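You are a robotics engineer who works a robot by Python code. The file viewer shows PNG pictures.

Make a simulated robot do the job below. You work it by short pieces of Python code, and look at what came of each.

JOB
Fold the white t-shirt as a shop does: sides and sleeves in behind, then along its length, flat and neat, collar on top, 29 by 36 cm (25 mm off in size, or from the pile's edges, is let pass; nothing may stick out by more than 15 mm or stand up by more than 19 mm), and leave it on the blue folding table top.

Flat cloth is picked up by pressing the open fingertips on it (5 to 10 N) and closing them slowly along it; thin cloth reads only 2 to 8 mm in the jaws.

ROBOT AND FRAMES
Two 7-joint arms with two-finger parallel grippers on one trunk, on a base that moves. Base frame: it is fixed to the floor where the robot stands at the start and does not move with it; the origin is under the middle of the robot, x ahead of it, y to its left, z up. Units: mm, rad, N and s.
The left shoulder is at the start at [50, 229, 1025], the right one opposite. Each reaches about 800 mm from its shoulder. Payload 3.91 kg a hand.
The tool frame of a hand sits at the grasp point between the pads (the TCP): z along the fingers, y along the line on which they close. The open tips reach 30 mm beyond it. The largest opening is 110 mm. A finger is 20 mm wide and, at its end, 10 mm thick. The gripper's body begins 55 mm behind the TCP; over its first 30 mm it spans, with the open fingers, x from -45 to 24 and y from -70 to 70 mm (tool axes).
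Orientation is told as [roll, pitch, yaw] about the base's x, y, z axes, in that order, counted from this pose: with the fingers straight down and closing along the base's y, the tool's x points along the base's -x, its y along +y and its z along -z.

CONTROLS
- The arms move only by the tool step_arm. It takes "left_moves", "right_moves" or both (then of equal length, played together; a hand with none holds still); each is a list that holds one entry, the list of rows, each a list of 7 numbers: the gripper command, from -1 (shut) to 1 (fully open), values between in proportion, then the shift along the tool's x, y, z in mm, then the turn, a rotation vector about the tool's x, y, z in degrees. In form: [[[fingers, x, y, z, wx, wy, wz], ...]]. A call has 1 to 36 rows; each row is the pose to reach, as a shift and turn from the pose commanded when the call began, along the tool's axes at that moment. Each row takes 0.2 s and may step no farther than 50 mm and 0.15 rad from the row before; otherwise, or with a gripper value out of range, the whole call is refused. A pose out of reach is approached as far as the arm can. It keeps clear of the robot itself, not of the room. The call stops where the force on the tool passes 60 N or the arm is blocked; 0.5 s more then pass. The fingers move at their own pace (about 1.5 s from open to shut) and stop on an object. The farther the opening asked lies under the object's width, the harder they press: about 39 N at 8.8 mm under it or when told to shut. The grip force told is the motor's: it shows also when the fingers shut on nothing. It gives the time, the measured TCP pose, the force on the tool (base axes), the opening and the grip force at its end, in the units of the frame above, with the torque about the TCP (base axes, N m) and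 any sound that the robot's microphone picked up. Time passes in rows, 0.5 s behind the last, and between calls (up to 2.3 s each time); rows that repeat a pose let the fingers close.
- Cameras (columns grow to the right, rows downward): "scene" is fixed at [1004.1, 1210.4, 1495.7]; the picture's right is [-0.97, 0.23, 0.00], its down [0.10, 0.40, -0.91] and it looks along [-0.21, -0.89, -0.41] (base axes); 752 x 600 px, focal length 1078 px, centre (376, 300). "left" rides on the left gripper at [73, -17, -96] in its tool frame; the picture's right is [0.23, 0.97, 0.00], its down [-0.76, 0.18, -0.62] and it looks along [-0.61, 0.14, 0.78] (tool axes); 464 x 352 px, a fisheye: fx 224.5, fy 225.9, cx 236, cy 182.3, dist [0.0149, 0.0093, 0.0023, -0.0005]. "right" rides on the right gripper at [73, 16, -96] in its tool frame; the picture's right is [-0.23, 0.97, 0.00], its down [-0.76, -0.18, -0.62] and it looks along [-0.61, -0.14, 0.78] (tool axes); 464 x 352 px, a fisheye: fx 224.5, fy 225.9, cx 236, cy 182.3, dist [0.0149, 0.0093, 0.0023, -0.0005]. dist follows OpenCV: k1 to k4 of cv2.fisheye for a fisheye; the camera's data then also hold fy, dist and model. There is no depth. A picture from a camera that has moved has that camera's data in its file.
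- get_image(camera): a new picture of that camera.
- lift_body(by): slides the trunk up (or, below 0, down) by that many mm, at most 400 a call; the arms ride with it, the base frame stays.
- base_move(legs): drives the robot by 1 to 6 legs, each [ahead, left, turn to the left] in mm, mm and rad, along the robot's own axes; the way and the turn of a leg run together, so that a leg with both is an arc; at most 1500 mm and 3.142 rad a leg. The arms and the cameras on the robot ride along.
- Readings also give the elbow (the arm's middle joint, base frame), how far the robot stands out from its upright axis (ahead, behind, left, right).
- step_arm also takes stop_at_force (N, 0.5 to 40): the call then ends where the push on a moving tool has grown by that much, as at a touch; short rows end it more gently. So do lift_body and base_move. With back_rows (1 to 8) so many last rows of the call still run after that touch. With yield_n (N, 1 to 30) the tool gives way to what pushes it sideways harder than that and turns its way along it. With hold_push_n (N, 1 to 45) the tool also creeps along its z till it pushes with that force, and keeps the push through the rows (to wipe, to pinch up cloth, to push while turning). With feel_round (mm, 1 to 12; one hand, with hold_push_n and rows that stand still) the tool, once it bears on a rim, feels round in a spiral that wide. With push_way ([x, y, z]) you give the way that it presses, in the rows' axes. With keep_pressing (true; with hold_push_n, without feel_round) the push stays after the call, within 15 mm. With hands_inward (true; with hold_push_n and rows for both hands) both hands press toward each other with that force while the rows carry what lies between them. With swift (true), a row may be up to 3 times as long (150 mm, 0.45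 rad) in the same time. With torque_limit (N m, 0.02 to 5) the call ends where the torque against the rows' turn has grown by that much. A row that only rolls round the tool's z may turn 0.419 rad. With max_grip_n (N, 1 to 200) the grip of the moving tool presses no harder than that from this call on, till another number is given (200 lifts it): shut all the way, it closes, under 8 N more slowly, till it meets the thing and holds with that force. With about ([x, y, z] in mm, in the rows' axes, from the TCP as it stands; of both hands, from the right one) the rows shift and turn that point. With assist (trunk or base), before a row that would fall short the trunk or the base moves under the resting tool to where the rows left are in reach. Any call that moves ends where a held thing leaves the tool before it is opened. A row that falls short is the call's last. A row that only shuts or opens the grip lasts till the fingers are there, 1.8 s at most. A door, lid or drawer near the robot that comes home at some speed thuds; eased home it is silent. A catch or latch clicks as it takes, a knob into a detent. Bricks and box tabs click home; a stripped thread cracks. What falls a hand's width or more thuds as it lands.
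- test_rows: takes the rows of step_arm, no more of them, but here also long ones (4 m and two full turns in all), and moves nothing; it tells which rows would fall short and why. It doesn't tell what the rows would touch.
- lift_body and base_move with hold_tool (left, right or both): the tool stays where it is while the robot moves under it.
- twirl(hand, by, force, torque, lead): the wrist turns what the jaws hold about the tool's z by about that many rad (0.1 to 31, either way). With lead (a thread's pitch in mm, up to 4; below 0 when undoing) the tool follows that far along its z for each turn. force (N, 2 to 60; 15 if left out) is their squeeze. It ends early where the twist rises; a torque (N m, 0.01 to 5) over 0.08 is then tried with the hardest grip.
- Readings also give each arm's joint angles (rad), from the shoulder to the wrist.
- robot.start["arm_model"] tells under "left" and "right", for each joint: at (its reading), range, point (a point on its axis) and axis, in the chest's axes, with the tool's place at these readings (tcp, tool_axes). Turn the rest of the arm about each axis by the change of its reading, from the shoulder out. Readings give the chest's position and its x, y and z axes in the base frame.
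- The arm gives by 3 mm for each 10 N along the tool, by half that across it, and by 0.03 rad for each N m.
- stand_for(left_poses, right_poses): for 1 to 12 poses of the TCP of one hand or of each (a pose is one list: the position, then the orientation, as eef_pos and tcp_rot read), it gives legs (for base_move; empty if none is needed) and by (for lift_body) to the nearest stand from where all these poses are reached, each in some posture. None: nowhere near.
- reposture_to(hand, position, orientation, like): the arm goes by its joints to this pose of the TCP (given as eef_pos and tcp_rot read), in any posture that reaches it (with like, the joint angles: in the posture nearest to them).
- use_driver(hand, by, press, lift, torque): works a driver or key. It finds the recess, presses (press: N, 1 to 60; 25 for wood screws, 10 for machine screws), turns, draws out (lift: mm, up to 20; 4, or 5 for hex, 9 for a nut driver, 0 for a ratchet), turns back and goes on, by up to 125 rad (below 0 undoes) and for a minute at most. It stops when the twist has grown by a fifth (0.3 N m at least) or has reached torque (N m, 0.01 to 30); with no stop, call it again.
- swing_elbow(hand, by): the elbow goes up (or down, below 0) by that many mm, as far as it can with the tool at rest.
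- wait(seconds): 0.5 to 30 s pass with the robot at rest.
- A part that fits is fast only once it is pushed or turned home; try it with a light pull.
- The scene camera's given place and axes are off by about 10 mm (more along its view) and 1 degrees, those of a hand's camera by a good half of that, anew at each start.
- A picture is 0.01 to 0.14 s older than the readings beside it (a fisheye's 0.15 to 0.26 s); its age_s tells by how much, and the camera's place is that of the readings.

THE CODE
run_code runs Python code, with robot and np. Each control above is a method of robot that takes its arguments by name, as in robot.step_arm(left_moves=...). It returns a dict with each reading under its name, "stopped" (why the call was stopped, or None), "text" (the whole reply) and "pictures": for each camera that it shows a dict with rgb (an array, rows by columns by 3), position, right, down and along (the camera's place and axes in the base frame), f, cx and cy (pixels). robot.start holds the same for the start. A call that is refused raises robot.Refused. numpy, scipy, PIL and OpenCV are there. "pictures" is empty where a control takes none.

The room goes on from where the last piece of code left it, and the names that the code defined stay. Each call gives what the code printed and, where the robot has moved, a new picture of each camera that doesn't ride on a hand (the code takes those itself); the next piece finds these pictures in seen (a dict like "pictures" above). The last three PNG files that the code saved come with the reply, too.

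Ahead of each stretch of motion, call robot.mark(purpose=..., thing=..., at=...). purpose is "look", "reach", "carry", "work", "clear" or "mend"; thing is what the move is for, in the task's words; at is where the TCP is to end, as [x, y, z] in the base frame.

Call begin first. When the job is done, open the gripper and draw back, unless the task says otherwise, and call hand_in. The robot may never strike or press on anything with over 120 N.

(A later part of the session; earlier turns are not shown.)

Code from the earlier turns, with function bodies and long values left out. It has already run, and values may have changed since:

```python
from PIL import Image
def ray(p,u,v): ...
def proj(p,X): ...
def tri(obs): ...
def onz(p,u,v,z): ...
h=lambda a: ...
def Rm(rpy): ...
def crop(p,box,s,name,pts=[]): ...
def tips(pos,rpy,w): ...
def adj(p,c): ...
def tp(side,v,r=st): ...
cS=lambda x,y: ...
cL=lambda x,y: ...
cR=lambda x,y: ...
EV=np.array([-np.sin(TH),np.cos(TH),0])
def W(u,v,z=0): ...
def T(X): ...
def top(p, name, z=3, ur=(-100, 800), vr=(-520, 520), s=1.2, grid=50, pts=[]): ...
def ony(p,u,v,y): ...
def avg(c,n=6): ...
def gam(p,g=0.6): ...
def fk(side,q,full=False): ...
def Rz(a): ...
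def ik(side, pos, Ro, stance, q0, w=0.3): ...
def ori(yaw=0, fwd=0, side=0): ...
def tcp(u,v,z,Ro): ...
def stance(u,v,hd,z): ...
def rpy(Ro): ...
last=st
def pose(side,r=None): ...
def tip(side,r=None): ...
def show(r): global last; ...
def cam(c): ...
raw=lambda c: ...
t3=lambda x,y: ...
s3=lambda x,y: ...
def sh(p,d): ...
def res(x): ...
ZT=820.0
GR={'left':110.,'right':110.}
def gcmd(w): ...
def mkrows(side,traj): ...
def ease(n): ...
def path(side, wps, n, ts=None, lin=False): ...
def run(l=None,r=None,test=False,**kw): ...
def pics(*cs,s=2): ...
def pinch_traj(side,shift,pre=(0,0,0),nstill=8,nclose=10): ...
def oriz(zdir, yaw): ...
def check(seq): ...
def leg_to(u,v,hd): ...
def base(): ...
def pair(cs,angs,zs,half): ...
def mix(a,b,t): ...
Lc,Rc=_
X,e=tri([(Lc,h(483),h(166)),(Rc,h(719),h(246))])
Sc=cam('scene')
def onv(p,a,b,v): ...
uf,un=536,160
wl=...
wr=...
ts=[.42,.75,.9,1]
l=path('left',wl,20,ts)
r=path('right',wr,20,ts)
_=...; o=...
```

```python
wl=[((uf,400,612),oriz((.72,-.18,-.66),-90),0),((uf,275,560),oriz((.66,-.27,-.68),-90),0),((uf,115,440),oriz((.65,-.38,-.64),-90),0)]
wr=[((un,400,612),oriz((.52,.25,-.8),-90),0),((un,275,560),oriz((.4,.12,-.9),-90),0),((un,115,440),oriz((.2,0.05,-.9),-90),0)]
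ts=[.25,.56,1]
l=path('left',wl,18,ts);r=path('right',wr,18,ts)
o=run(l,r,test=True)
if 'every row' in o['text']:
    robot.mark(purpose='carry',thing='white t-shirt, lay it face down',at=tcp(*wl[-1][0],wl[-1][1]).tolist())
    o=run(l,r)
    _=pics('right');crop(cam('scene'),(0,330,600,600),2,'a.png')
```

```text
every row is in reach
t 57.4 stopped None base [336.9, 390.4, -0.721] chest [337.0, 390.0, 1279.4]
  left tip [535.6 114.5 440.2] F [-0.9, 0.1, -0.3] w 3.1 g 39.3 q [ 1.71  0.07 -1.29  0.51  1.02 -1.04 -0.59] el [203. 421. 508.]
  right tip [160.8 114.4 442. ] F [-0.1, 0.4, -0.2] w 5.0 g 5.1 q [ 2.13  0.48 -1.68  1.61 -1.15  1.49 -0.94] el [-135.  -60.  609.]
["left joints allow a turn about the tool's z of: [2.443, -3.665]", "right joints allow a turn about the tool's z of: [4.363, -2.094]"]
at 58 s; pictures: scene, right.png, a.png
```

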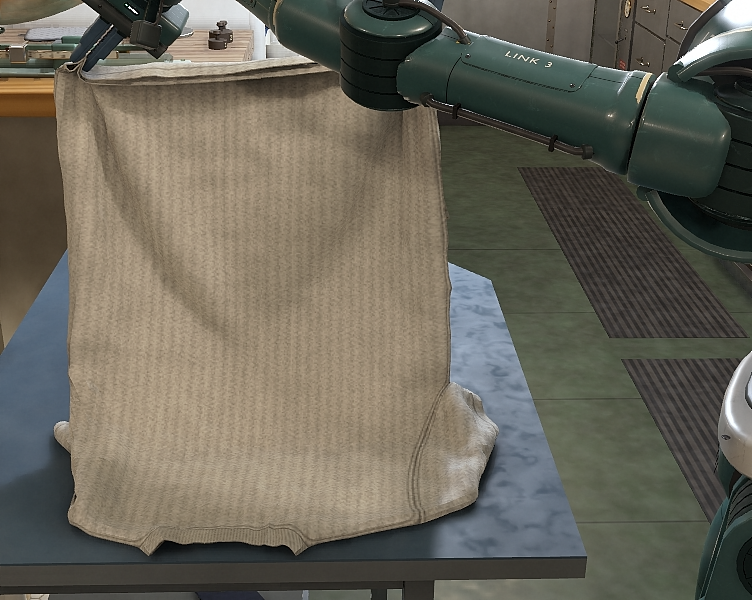

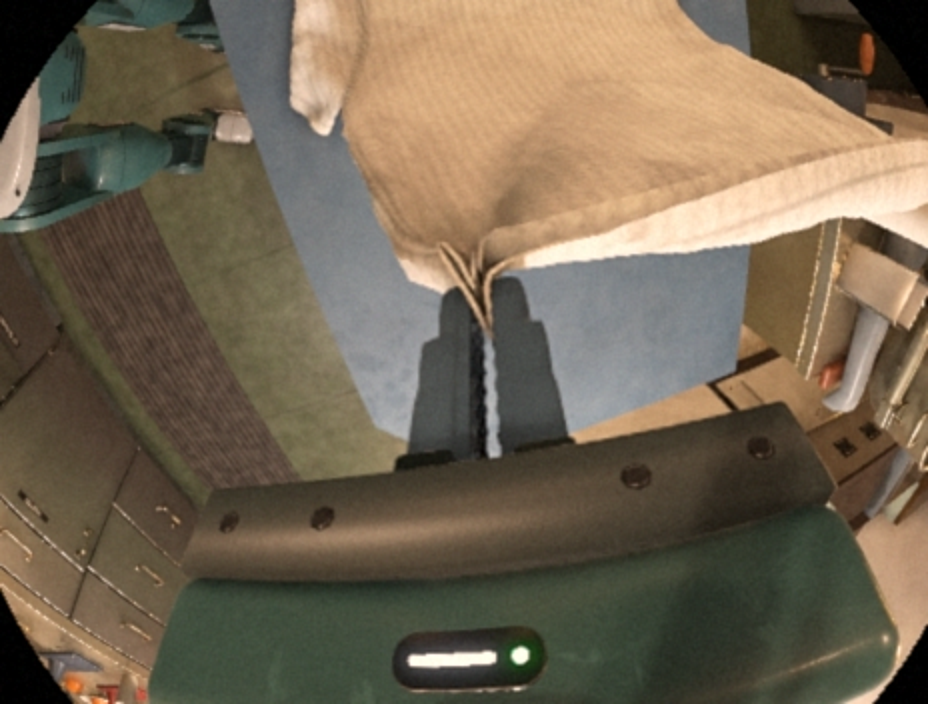

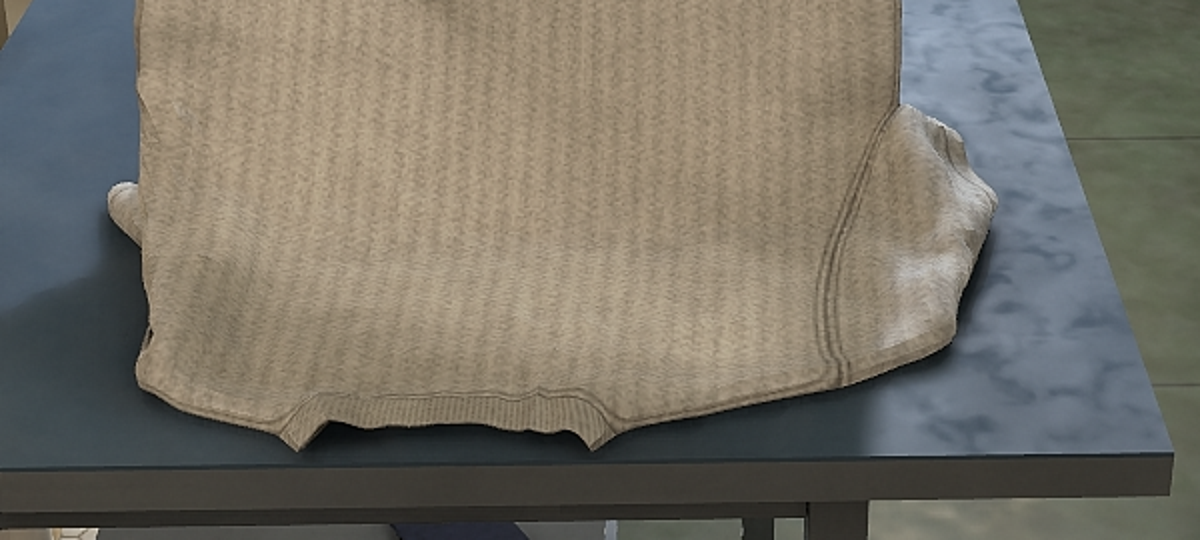

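```python
Sc=cam('scene')
print([onv(Sc,718,430,v).round() for v in (450,520,600)])
B=stance(-210,55,-30,1279)
uf,un=541,165
check([(B,(536,115,440,pose('left')[1]),(160,115,440,pose('right')[1])),
(B,(uf,-20,300,oriz((.55,0,-.8),-90)),(un,-20,300,oriz((.1,0.2,-.9),-90))),
(B,(uf,-150,160,oriz((.55,-.1,-.8),-90)),(un,-150,160,oriz((0,0.3,-.9),-90))),
])
leg=leg_to(-210,55,-30);print(leg)
robot.mark(purpose='carry',thing='white t-shirt, step along the table to lay it down',at=last['left_eef_pos'])
o=robot.base_move(legs=[leg],hold_tool='both');show(o);print(base(),o['stands out'])
```

```text
[array([-119.,  450.,  149.]), array([-90., 520., 191.]), array([-57., 600., 239.])]
[ 1.61  1.19 -1.22  1.56  1.27 -1.15 -0.67] 0.0 [203. 404. 471.] | [ 2.33 -0.35 -1.57  1.29 -0.99  1.36 -0.46] 3.9 [ -40. -163.  655.]
[ 1.56  0.61 -1.48  1.17  0.99 -1.37 -0.45] 0.0 [258. 235. 459.] | [ 1.99  0.04 -1.82  1.68 -1.13  1.07 -0.57] 0.0 [ -31. -305.  582.]
[ 1.35  0.12 -1.5   0.5   0.95 -0.98 -0.48] 0.0 [220.  93. 393.] | [ 1.67  0.31 -1.98  1.58 -1.19  0.99 -1.  ] 0.0 [ -60. -385.  479.]
[174.30468661317553, -287.02876207270646, -0.019019602845595673]
t 64.9 stopped None base [285.5, 106.3, -0.736] chest [282.5, 101.8, 1278.4]
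  left tip [534.7 112.8 439.2] F [-0.8, 0.2, -0.4] w 3.1 g 38.7 q [ 1.63  1.07 -1.26  1.53  1.21 -1.15 -0.57] el [217. 419. 474.]
  right tip [159.8 111.1 442.4] F [0.3, 0.3, -0.5] w 5.0 g 4.7 q [ 2.25 -0.23 -1.54  1.38 -1.06  1.42 -0.46] el [ -37. -161.  646.]
[-209.8  102.1  -29.8] [650.0, 300.0, 560.0, 300.0]
at 65 s; pictures: scene
```

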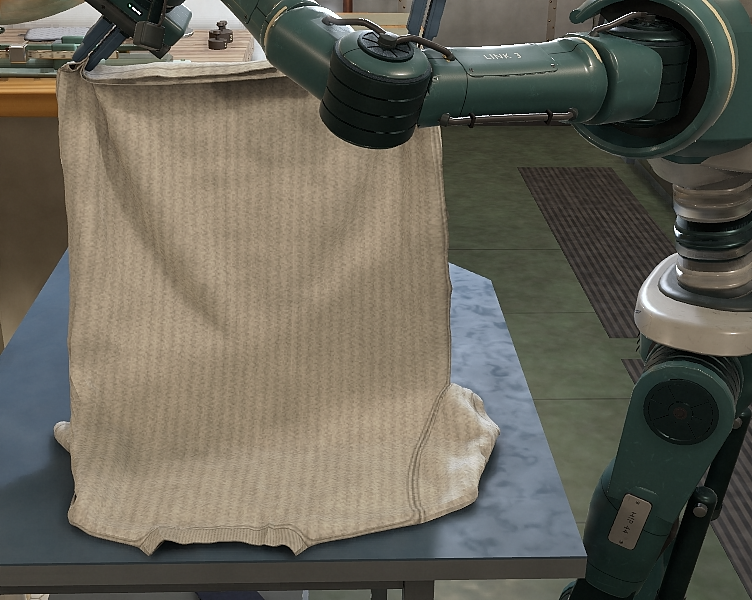

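```python
wl=[((538,0,330),oriz((.58,-.1,-.8),-90),0),((uf,-105,205),oriz((.58,-.15,-.8),-90),0)]
wr=[((162,0,330),oriz((.15,.15,-.9),-90),0),((un,-105,205),oriz((.08,0.28,-.9),-90),0)]
l=path('left',wl,13,[.5,1]);r=path('right',wr,13,[.5,1])
o=run(l,r,test=True)
if 'every row' in o['text']:
    robot.mark(purpose='carry',thing='white t-shirt, lay it face down',at=tcp(*wl[-1][0],wl[-1][1]).tolist())
    o=run(l,r)
    leg=leg_to(-210,-170,-30);print(leg)
    o=robot.base_move(legs=[leg],hold_tool='both');show(o);print(base(),o['stands out']);print(o['text'][-300:])
    top(cam('scene'),'a.png')
```

```text
every row is in reach
t 68.7 stopped None base [285.5, 106.3, -0.736] chest [282.4, 102.1, 1278.0]
  left tip [ 541.5 -103.9  204.6] F [-0.5, 0.5, 0.0] w 3.1 g 38.5 q [ 1.4   0.23 -1.47  0.71  0.93 -1.04 -0.42] el [233. 167. 409.]
  right tip [ 165.3 -105.5  204.6] F [0.1, 0.2, 0.1] w 5.0 g 5.4 q [ 1.71  0.38 -1.88  1.7  -1.3   1.03 -0.87] el [ -76. -357.  493.]
["left joints allow a turn about the tool's z of: [2.618, -3.665]", "right joints allow a turn about the tool's z of: [4.363, -2.094]"]
[135.4369738991307, -236.02815168660788, -0.00401960284559566]
t 75.0 stopped None base [225.0, -167.6, -0.734] chest [221.8, -165.4, 1279.2]
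  left tip [ 538.2 -104.3  205.3] F [-0.5, 0.3, -0.1] w 3.1 g 39.2 q [ 1.32  1.09 -1.46  1.48  1.   -0.96 -0.49] el [211. 150. 421.]
  right tip [ 162.5 -106.6  204.5] F [0.1, 0.1, -0.3] w 5.0 g 5.4 q [ 1.7  -0.34 -1.82  1.42 -1.36  0.99 -0.38] el [  24. -436.  491.]
[-210.1 -178.4  -29.7] [630.0, 300.0, 550.0, 300.0]
 -0.382]
right_elbow: [398.1, -469.0, 1311.1]
trunk travel left (down, up): [-499.0, 4.0]
robot x, y, heading: [225.0, -167.6, -0.734]
stands out: [630.0, 300.0, 550.0, 300.0]
chest position: [221.8, -165.4, 1279.2]
chest axes: [[0.742, -0.6704, 0.0002], [0.6704, 0.742, -0.0002], [0.0, 0.0002, 1.0]]
at 76 s; pictures: scene, a.png
```

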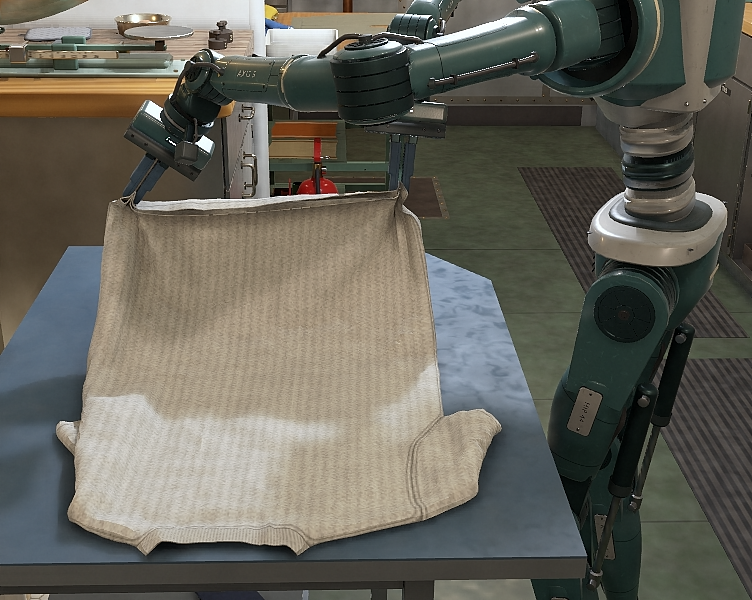

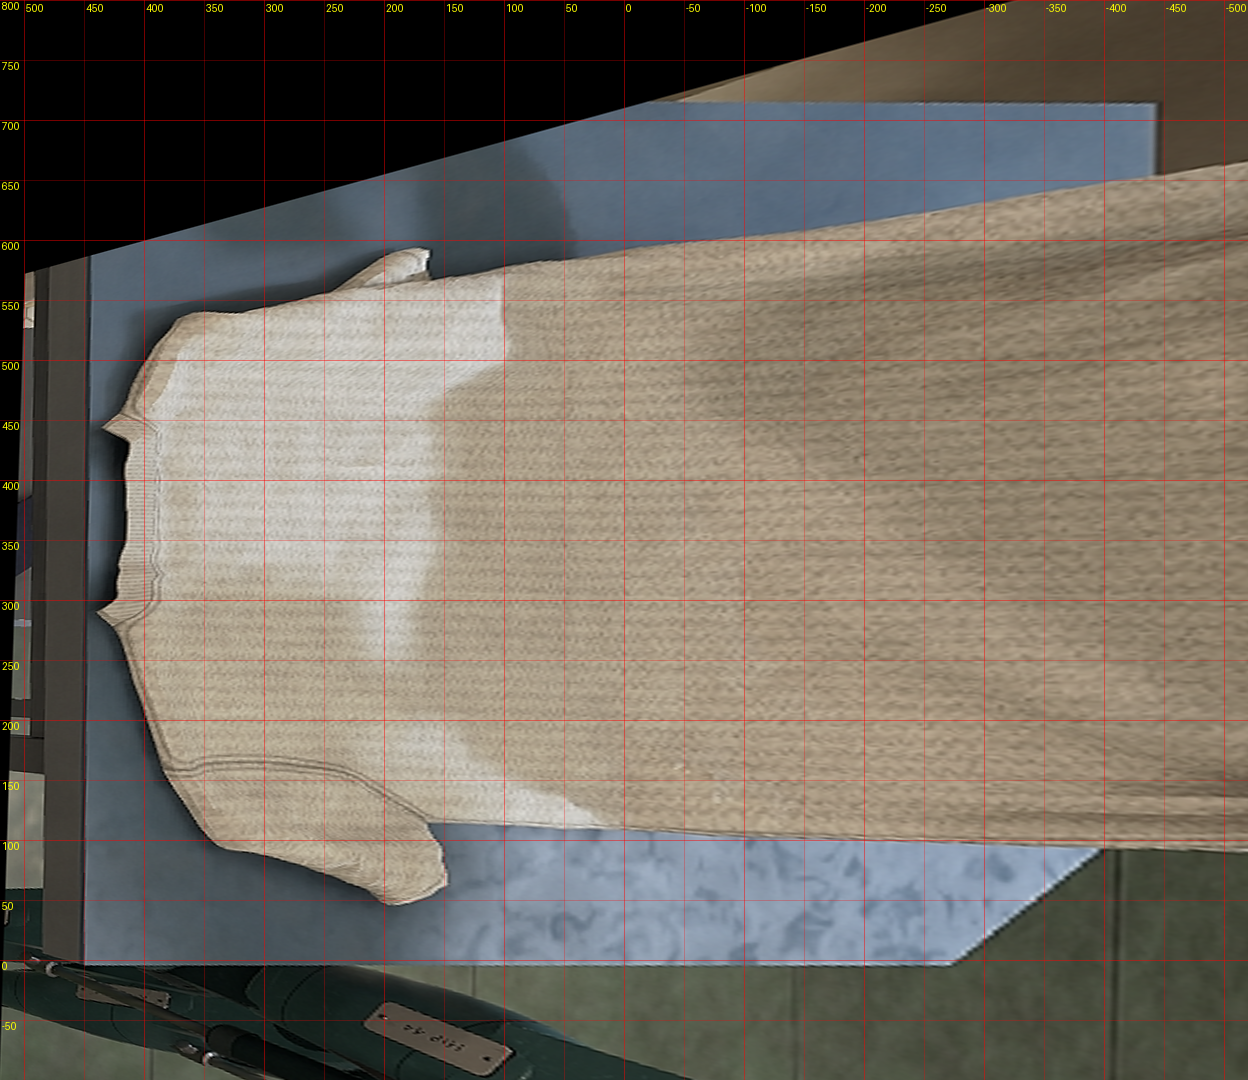

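```python
uf,un=549,173
Ol=oriz((.52,0.05,-.85),-90);Or=oriz((0,0.45,-.89),-90)
wl=[((545,-195,115),oriz((.55,-.05,-.82),-90),0),((uf,-262,32),Ol,0)]
wr=[((169,-195,115),oriz((.03,.35,-.9),-90),0),((un,-262,28),Or,0)]
l=path('left',wl,11,[.55,1]);r=path('right',wr,11,[.55,1])
o=run(l,r,test=True)
if 'every row' in o['text']:
    robot.mark(purpose='carry',thing='white t-shirt, lay the hem down',at=tcp(*wl[-1][0],wl[-1][1]).tolist())
    o=run(l,r)
    _=pics('left','right')
```

```text
every row is in reach
t 78.5 stopped None base [225.0, -167.6, -0.734] chest [221.9, -165.5, 1279.2]
  left tip [ 548.3 -261.8   31.7] F [0.0, 0.7, 0.0] w 3.1 g 39.0 q [ 1.15  0.16 -1.48  0.29  0.92 -0.83 -0.63] el [ 204. -119.  336.]
  right tip [ 173.8 -263.    27.4] F [0.1, 0.6, 0.3] w 5.0 g 5.1 q [ 1.26  0.04 -1.95  1.26 -1.33  0.82 -1.01] el [ -26. -542.  359.]
["left joints allow a turn about the tool's z of: [2.269, -3.665]", "right joints allow a turn about the tool's z of: [4.538, -1.92]"]
at 79 s; pictures: scene, left.png, right.png
```

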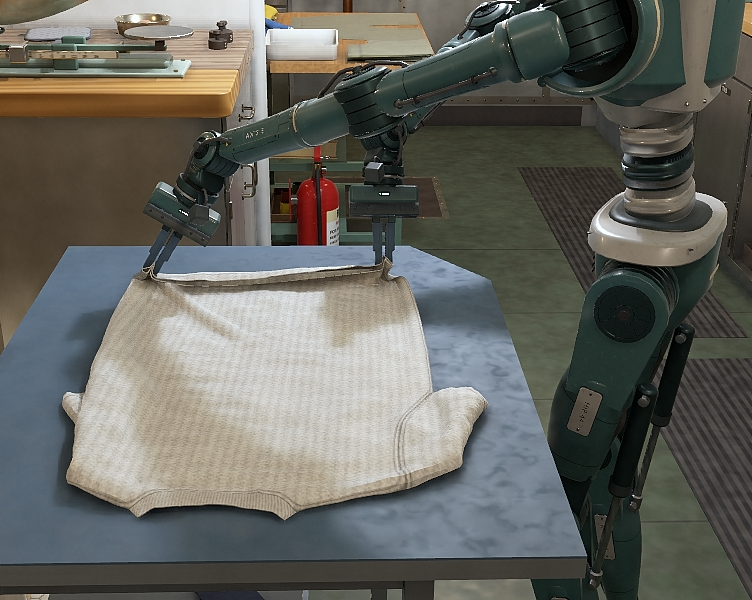

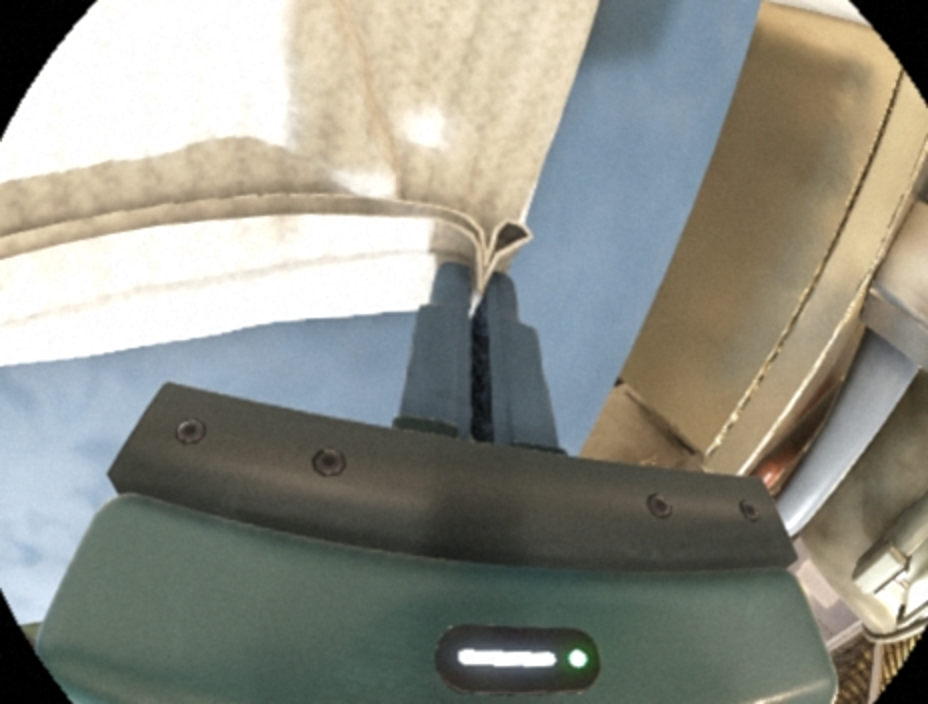

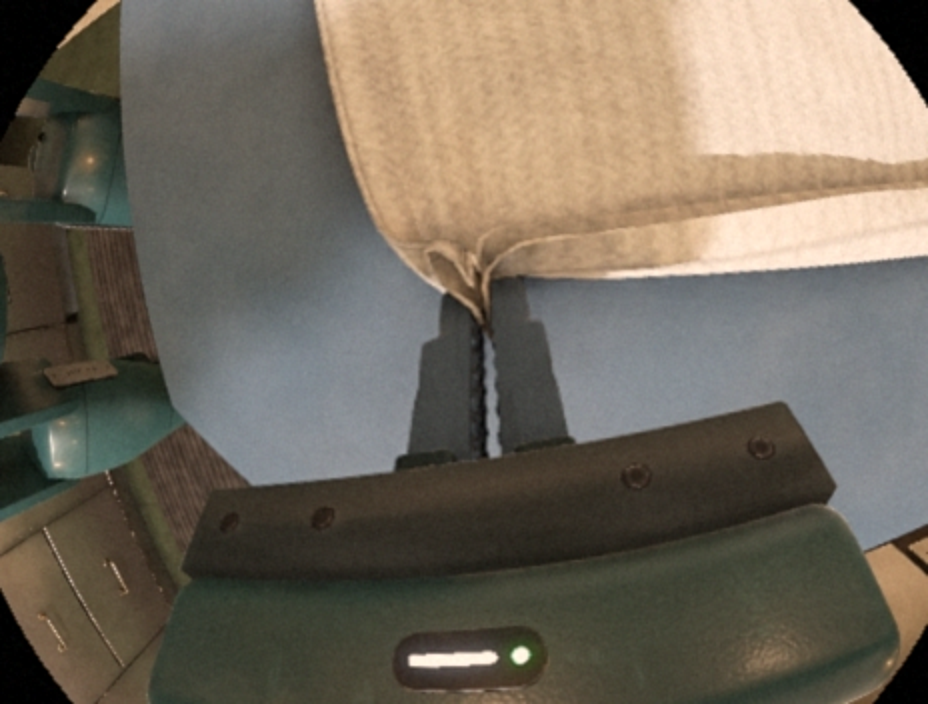

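```python
def seg(side,start,wps):
    # rows one by one: (tip, R, width)
    return [(np.array(p,float),Ro,w) for p,Ro,w in wps]
pl_,pr_=tip('left'),tip('right')
d=[((0,-2,2),20),((2,-4,4),35),((4,-8,6),45),((6,-14,10),50),((6,-22,20),50),((2,-28,38),50),((-8,-30,62),50),((-24,-28,88),50),((-45,-22,110),50),((-60,-18,122),50)]
l=[(pl_+np.array(a),Ol,w) for a,w in d];r=[(pr_+np.array(a)*[-0.4,1,1]*[1 if i<6 else -1,1,1],Or,w) for i,(a,w) in enumerate(d)]
o=run(l,r,test=True)
if 'every row' in o['text']:
    robot.mark(purpose='clear',thing='white t-shirt, let go of the hem',at=tcp(*l[-1][0],Ol).tolist())
    o=run(l,r)
    _=pics('left','right');top(cam('scene'),'a.png')
```

```text
left hand would fall short: row 4, 5 (row 4: the arm is stretched; short by 9.0 mm and 0.0 rad; another posture of the arm reaches the last pose; with assist the robot looks for a place from which the rows are in reach)
at 79 s; pictures: scene
```

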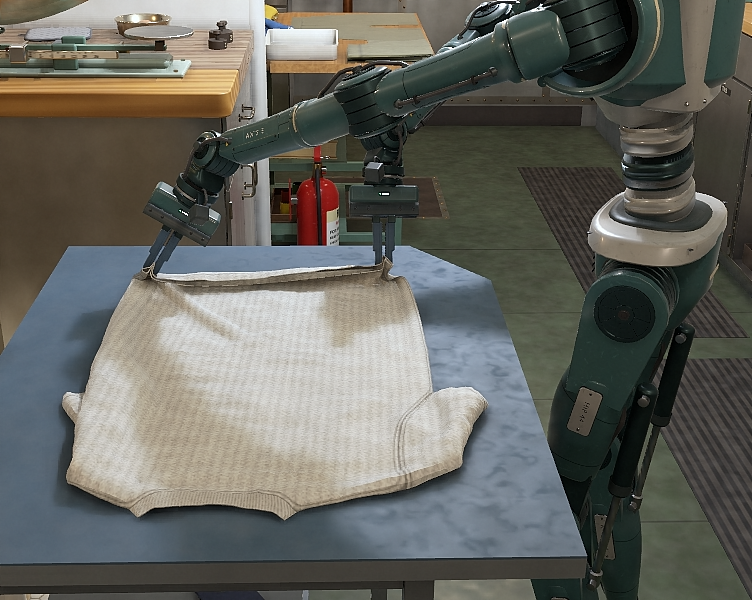

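```python
dl=[((0,-1,2),20),((0,-3,5),35),((0,-6,10),45),((0,-10,16),50),((-2,-16,28),50),((-6,-22,45),50),((-14,-26,66),50),((-28,-26,90),50),((-45,-22,110),50),((-60,-18,122),50)]
l=[(pl_+np.array(a),Ol,w) for a,w in dl]
o=run(l,r,test=True)
if 'every row' in o['text']:
    robot.mark(purpose='clear',thing='white t-shirt, let go of the hem',at=tcp(*l[-1][0],Ol).tolist())
    o=run(l,r)
    _=pics('left','right');top(cam('scene'),'a.png')
```

```text
every row is in reach
t 82.0 stopped None base [225.0, -167.7, -0.734] chest [221.8, -165.9, 1277.8]
  left tip [ 489.1 -280.   154.3] F [0.2, 0.2, -0.2] w 49.8 g 0.1 q [ 1.34  0.51 -1.55  1.17  0.87 -1.28 -0.26] el [246. -23. 394.]
  right tip [ 148.7 -280.5  149.6] F [-0.1, 0.2, 0.0] w 50.4 g 0.1 q [ 1.53  0.21 -1.88  1.63 -1.27  0.91 -0.83] el [ -41. -593.  440.]
["left joints allow a turn about the tool's z of: [2.793, -4.189]", "right joints allow a turn about the tool's z of: [4.712, -2.094]"]
at 82 s; pictures: scene, left.png, right.png, a.png
```

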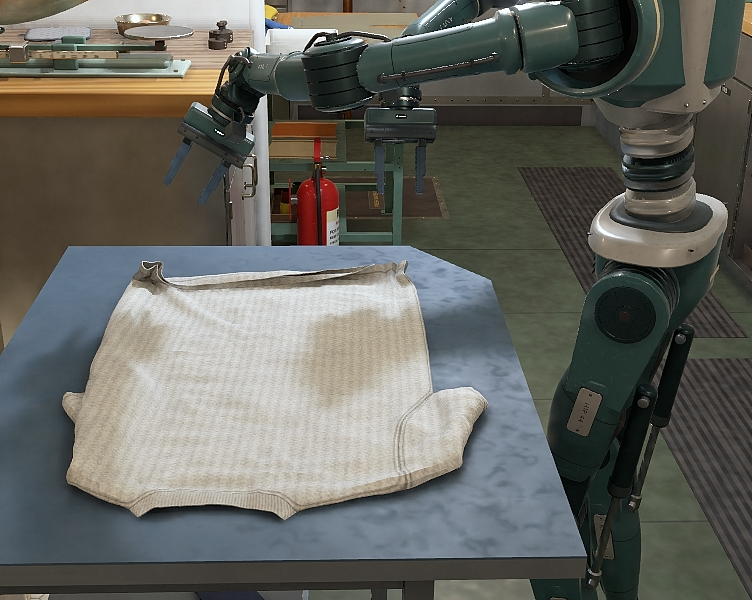

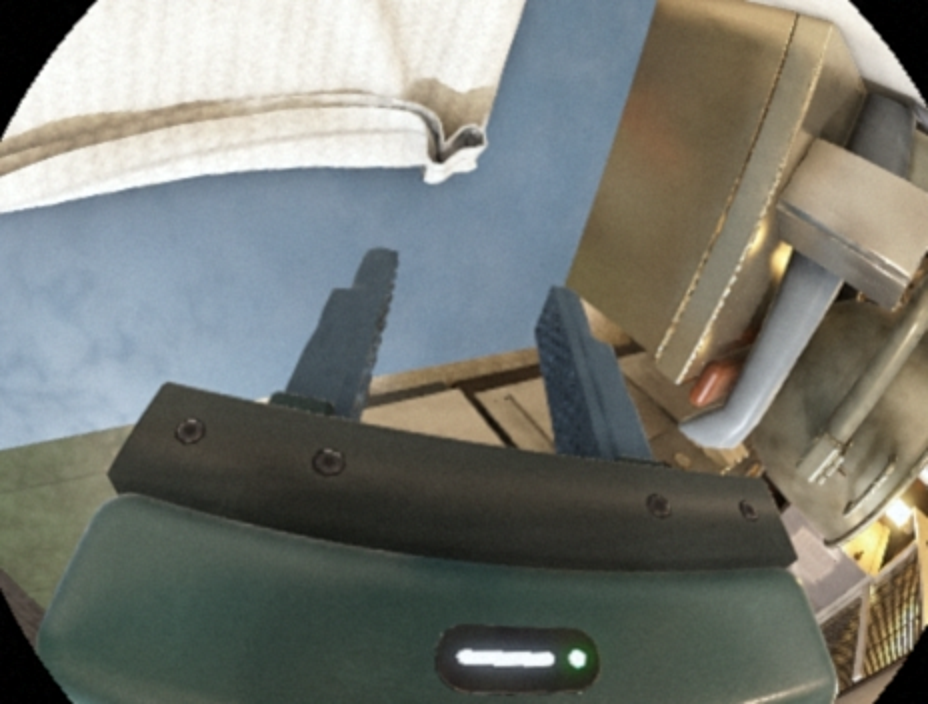

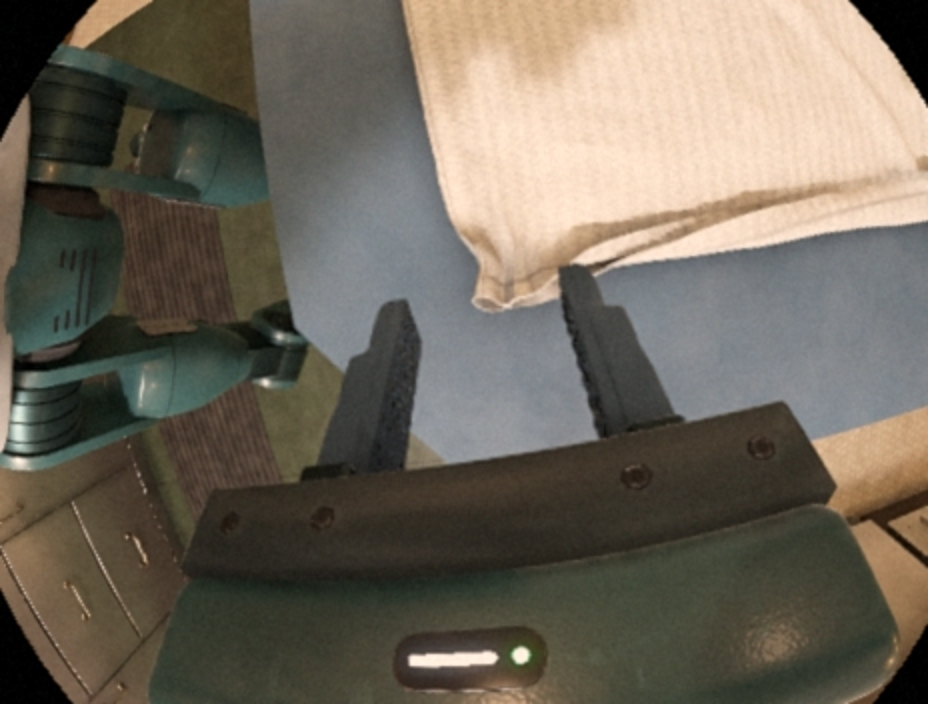

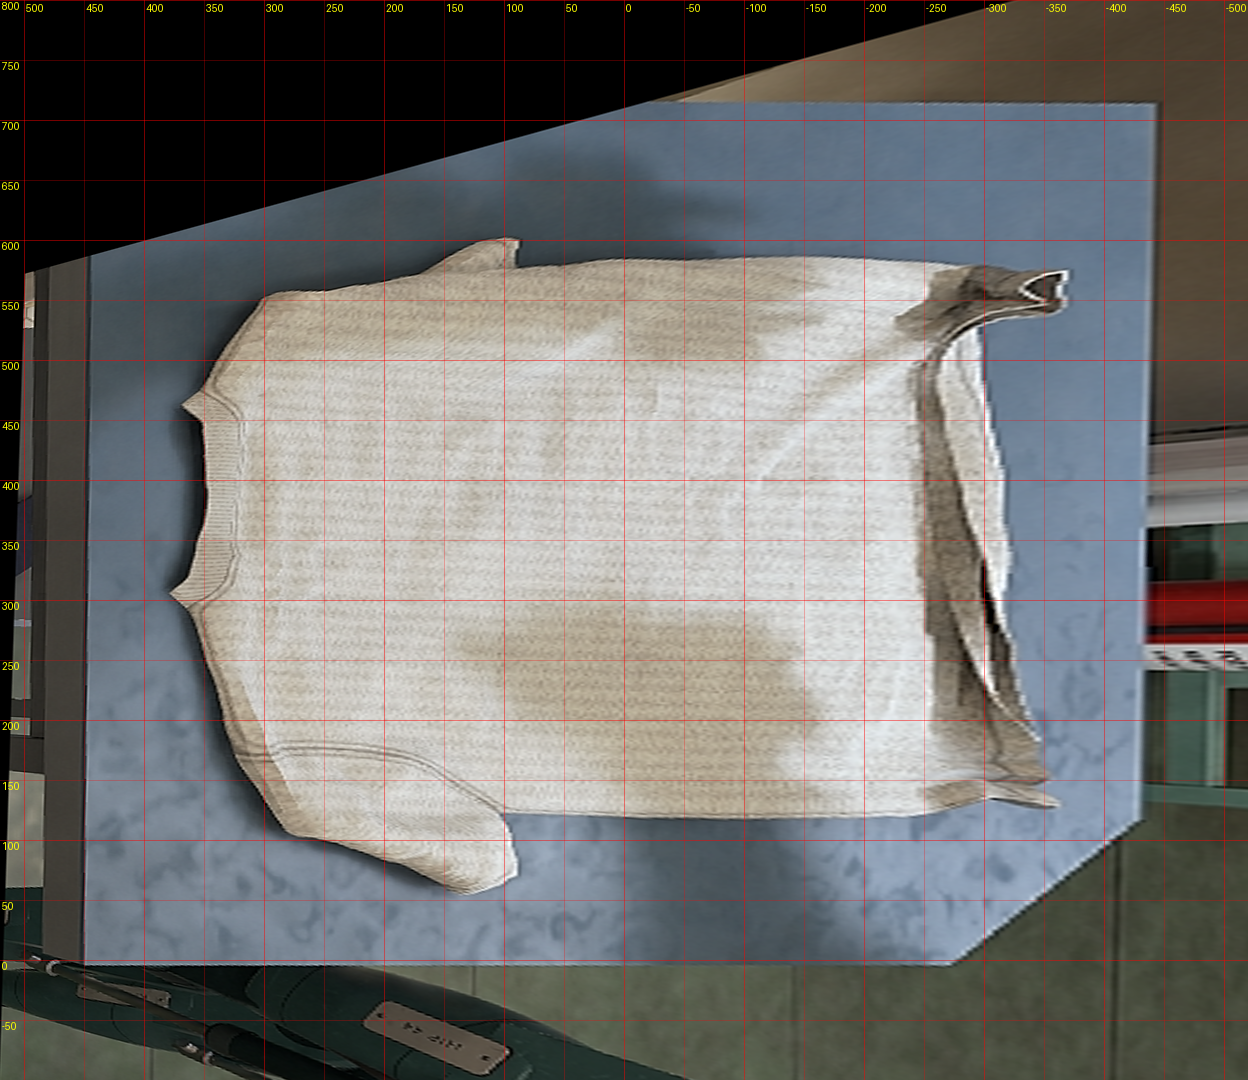

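```python
Lc,Rc=_;Sc=cam('scene')
crop(Sc,(110,240,440,320),4,'a.png')
a=top(Lc,'b.png',z=5,ur=(80,640),vr=(-380,-100),s=2);b=top(Rc,'c.png',z=5,ur=(80,640),vr=(-380,-100),s=2)
im=Image.new('RGB',(1130,1120));im.paste(Image.open('b.png'),(0,0));im.paste(Image.open('c.png'),(570,0));im.save('b.png')
crop(Lc,(0,20,300,130),4,'c.png')
```

```text
at 82 s; pictures: a.png, b.png, c.png
```

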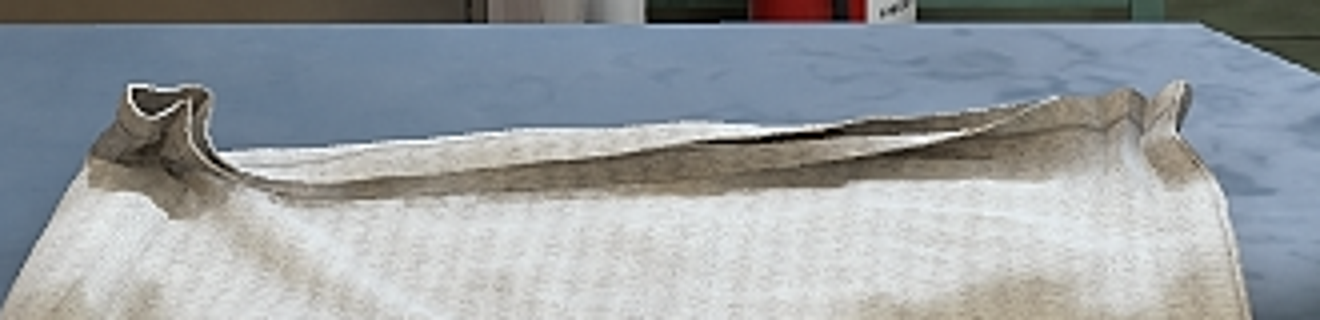

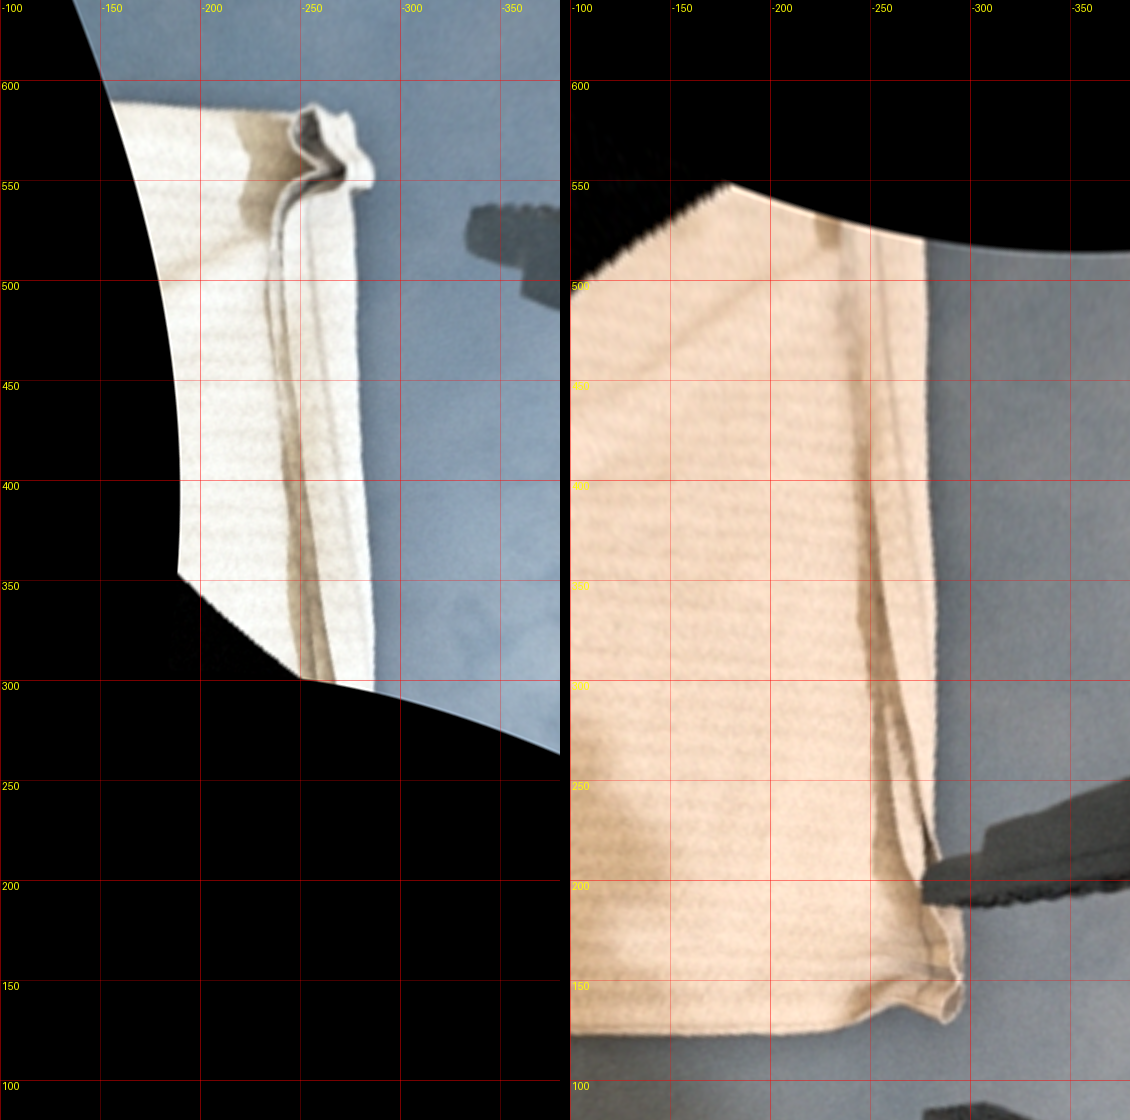

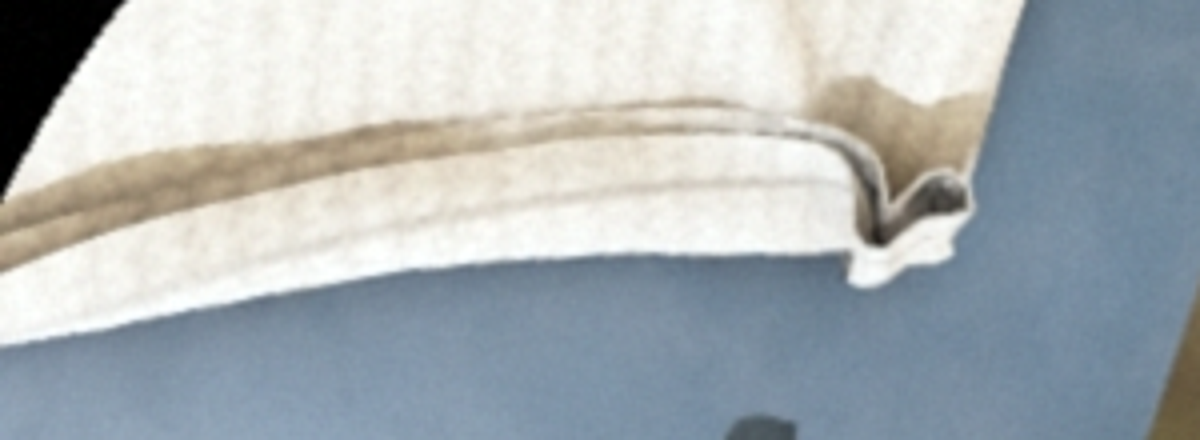

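```python
Ov=ori(-90)
B=stance(-195,-265,-25,1147)
check([(B,(472,-200,6,Ov),(255,-205,6,Ov)),(B,(472,-335,6,Ov),(255,-340,6,Ov))])
robot.mark(purpose='mend',thing='white t-shirt, curled hem',at=tcp(472,-200,6,Ov).tolist())
o=robot.base_move(legs=[leg_to(-195,-265,-25)]);show(o);print(base())
l=path('left',[((472,-200,152),Ov,110)],8);r=path('right',[((255,-205,152),Ov,110)],8)
o=run(l,r,test=True)
if 'every row' in o['text']:
    o=run(l,r)
    o=robot.lift_body(by=-132);show(o)
    _=pics('left','right')
```

```text
[ 1.27  0.71 -1.36  1.05  1.37 -1.48 -0.81] 0.0 [242.  -9. 259.] | [ 1.27 -0.35 -1.57  1.1  -1.88  1.4  -0.55] 38.6 [  52. -495.  242.]
[ 1.34  0.28 -1.38  0.62  1.34 -1.47 -0.8 ] 0.0 [ 244. -142.  262.] | [ 1.32 -0.15 -1.57  1.15 -1.82  1.51 -0.7 ] 0.0 [  48. -557.  250.]
t 83.6 stopped None base [218.9, -253.8, -0.656] chest [216.5, -253.6, 1277.7]
  left tip [ 508.6 -309.7  153.9] F [-0.2, -0.1, 0.0] w 49.8 g 0.0 q [ 1.34  0.51 -1.55  1.17  0.87 -1.28 -0.26] el [246. -73. 394.]
  right tip [ 170.  -337.7  149.4] F [-0.2, 0.2, 0.1] w 50.4 g 0.1 q [ 1.53  0.21 -1.88  1.63 -1.27  0.91 -0.84] el [   6. -665.  440.]
[-197.5 -263.9  -25.2]
right hand would fall short: row 7, 8 (row 7: joint 2 at its end (1 is at the shoulder); short by 17.0 mm and 0.052 rad; no clear posture reaches the last pose from here; it does with the base 71.0 mm ahead and 71.0 to the left; it does with the tool turned by [0.14, -0.227, 0.0] rad about the base axes; with assist the robot looks for a place from which the rows are in reach)
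at 84 s; pictures: scene
```

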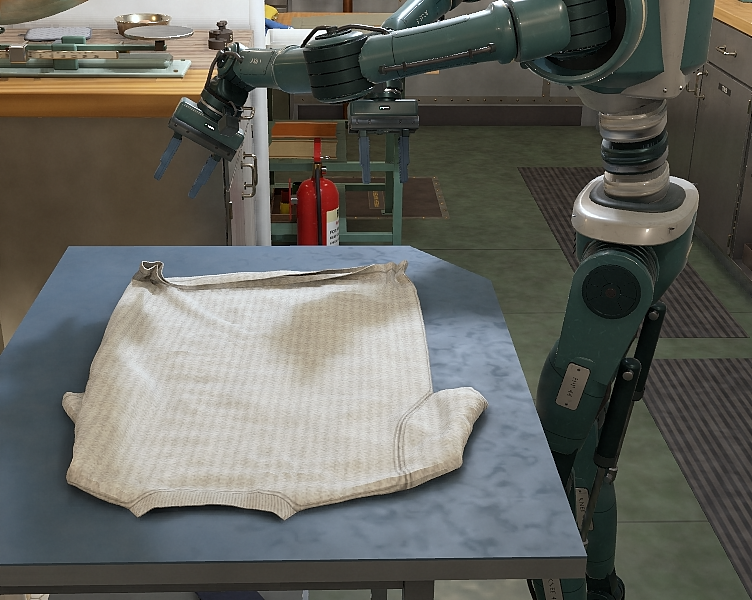

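```python
Ovr=ori(-90,-6)
l=path('left',[((472,-205,152),Ov,110)],8);r=path('right',[((248,-226,152),Ovr,110)],8)
o=run(l,r,test=True)
if 'every row' in o['text']:
    o=run(l,r)
    o=robot.lift_body(by=-132);show(o)
    _=pics('left','right')
```

```text
every row is in reach
t 85.7 stopped None base [218.9, -254.2, -0.654] chest [216.2, -253.7, 1278.2]
  left tip [ 472.1 -205.1  152.1] F [0.0, 0.2, 0.1] w 109.8 g 0.0 q [ 1.32  0.7  -1.38  1.02  1.39 -1.49 -0.82] el [240. -15. 399.]
  right tip [ 246.1 -228.4  152.6] F [-0.5, 0.4, 0.0] w 109.5 g 0.0 q [ 1.45 -0.41 -1.75  0.96 -1.52  1.31 -0.64] el [  56. -481.  422.]
["left joints allow a turn about the tool's z of: [2.094, -3.84]", "right joints allow a turn about the tool's z of: [3.491, -2.269]"]
t 87.9 stopped None base [218.9, -254.2, -0.654] chest [216.3, -253.4, 1145.1]
  left tip [ 471.9 -205.4   21.7] F [0.1, 0.4, 0.1] w 109.8 g 0.0 q [ 1.33  0.7  -1.4   1.03  1.41 -1.49 -0.82] el [241. -14. 270.]
  right tip [ 246.6 -228.    21.6] F [-0.2, 0.3, -0.1] w 109.5 g 0.1 q [ 1.45 -0.41 -1.74  0.96 -1.53  1.32 -0.64] el [  57. -480.  288.]
at 88 s; pictures: scene, left.png, right.png
```

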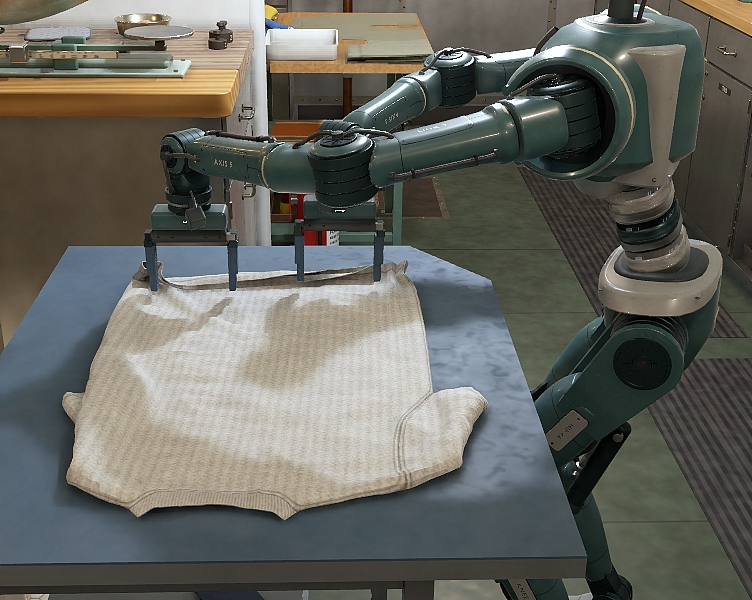

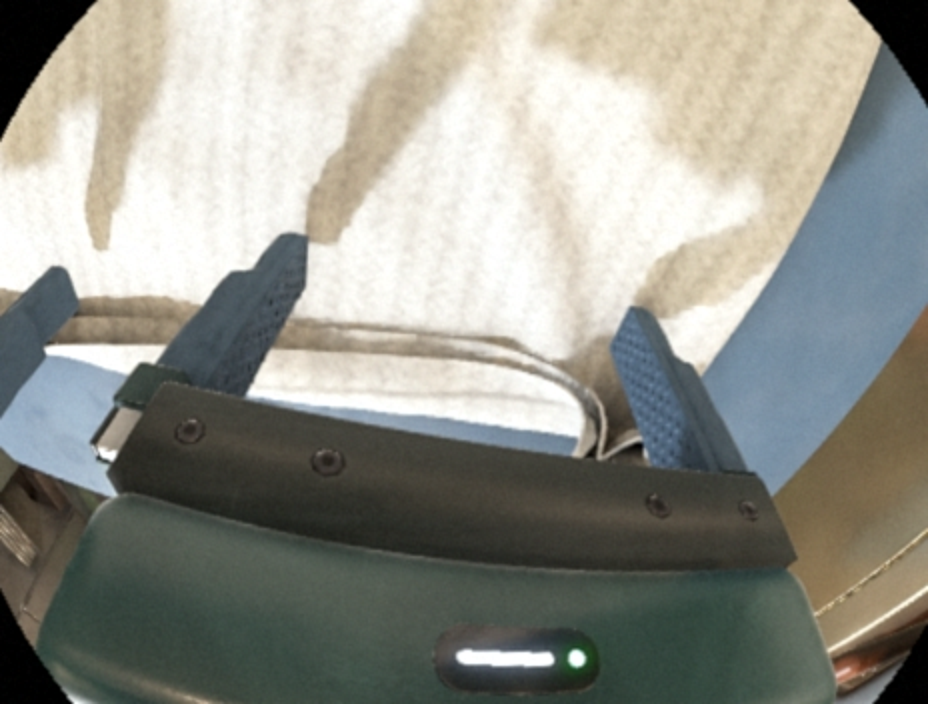

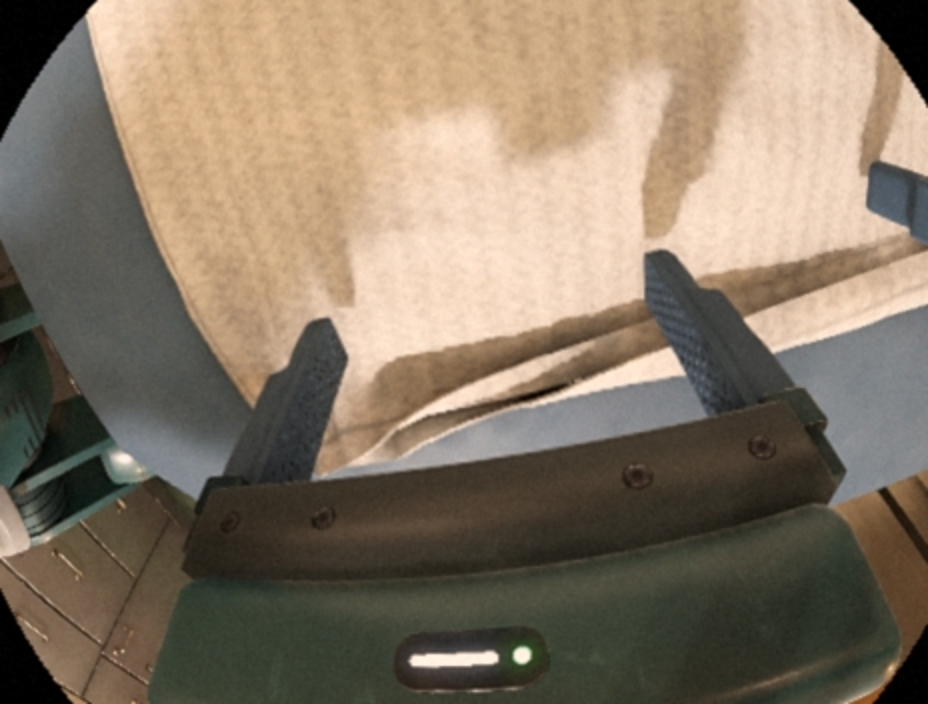

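```python
def still(side,n,d=(0,0,0),w=None):
    return [(tip(side)+np.array(d,float),pose(side)[1],GR[side] if w is None else w)]*n
o=run(still('left',7,(0,0,-8)),still('right',7,(0,0,-8)),hold_push_n=3)
_=pics('left','right')
```

```text
t 89.6 stopped None base [218.9, -254.2, -0.654] chest [216.2, -253.4, 1145.1]
  left tip [ 472.6 -205.1    5.8] F [-0.1, 0.9, 3.1] w 109.8 g 0.1 q [ 1.31  0.69 -1.4   1.    1.4  -1.46 -0.83] el [241. -17. 262.]
  right tip [ 246.1 -227.4    5.5] F [-0.3, 0.0, 0.0] w 109.5 g 0.1 q [ 1.42 -0.42 -1.76  0.94 -1.54  1.3  -0.65] el [  55. -478.  280.]
["left joints allow a turn about the tool's z of: [2.094, -3.84]", "right joints allow a turn about the tool's z of: [3.665, -2.269]"]
at 90 s; pictures: scene, left.png, right.png
```

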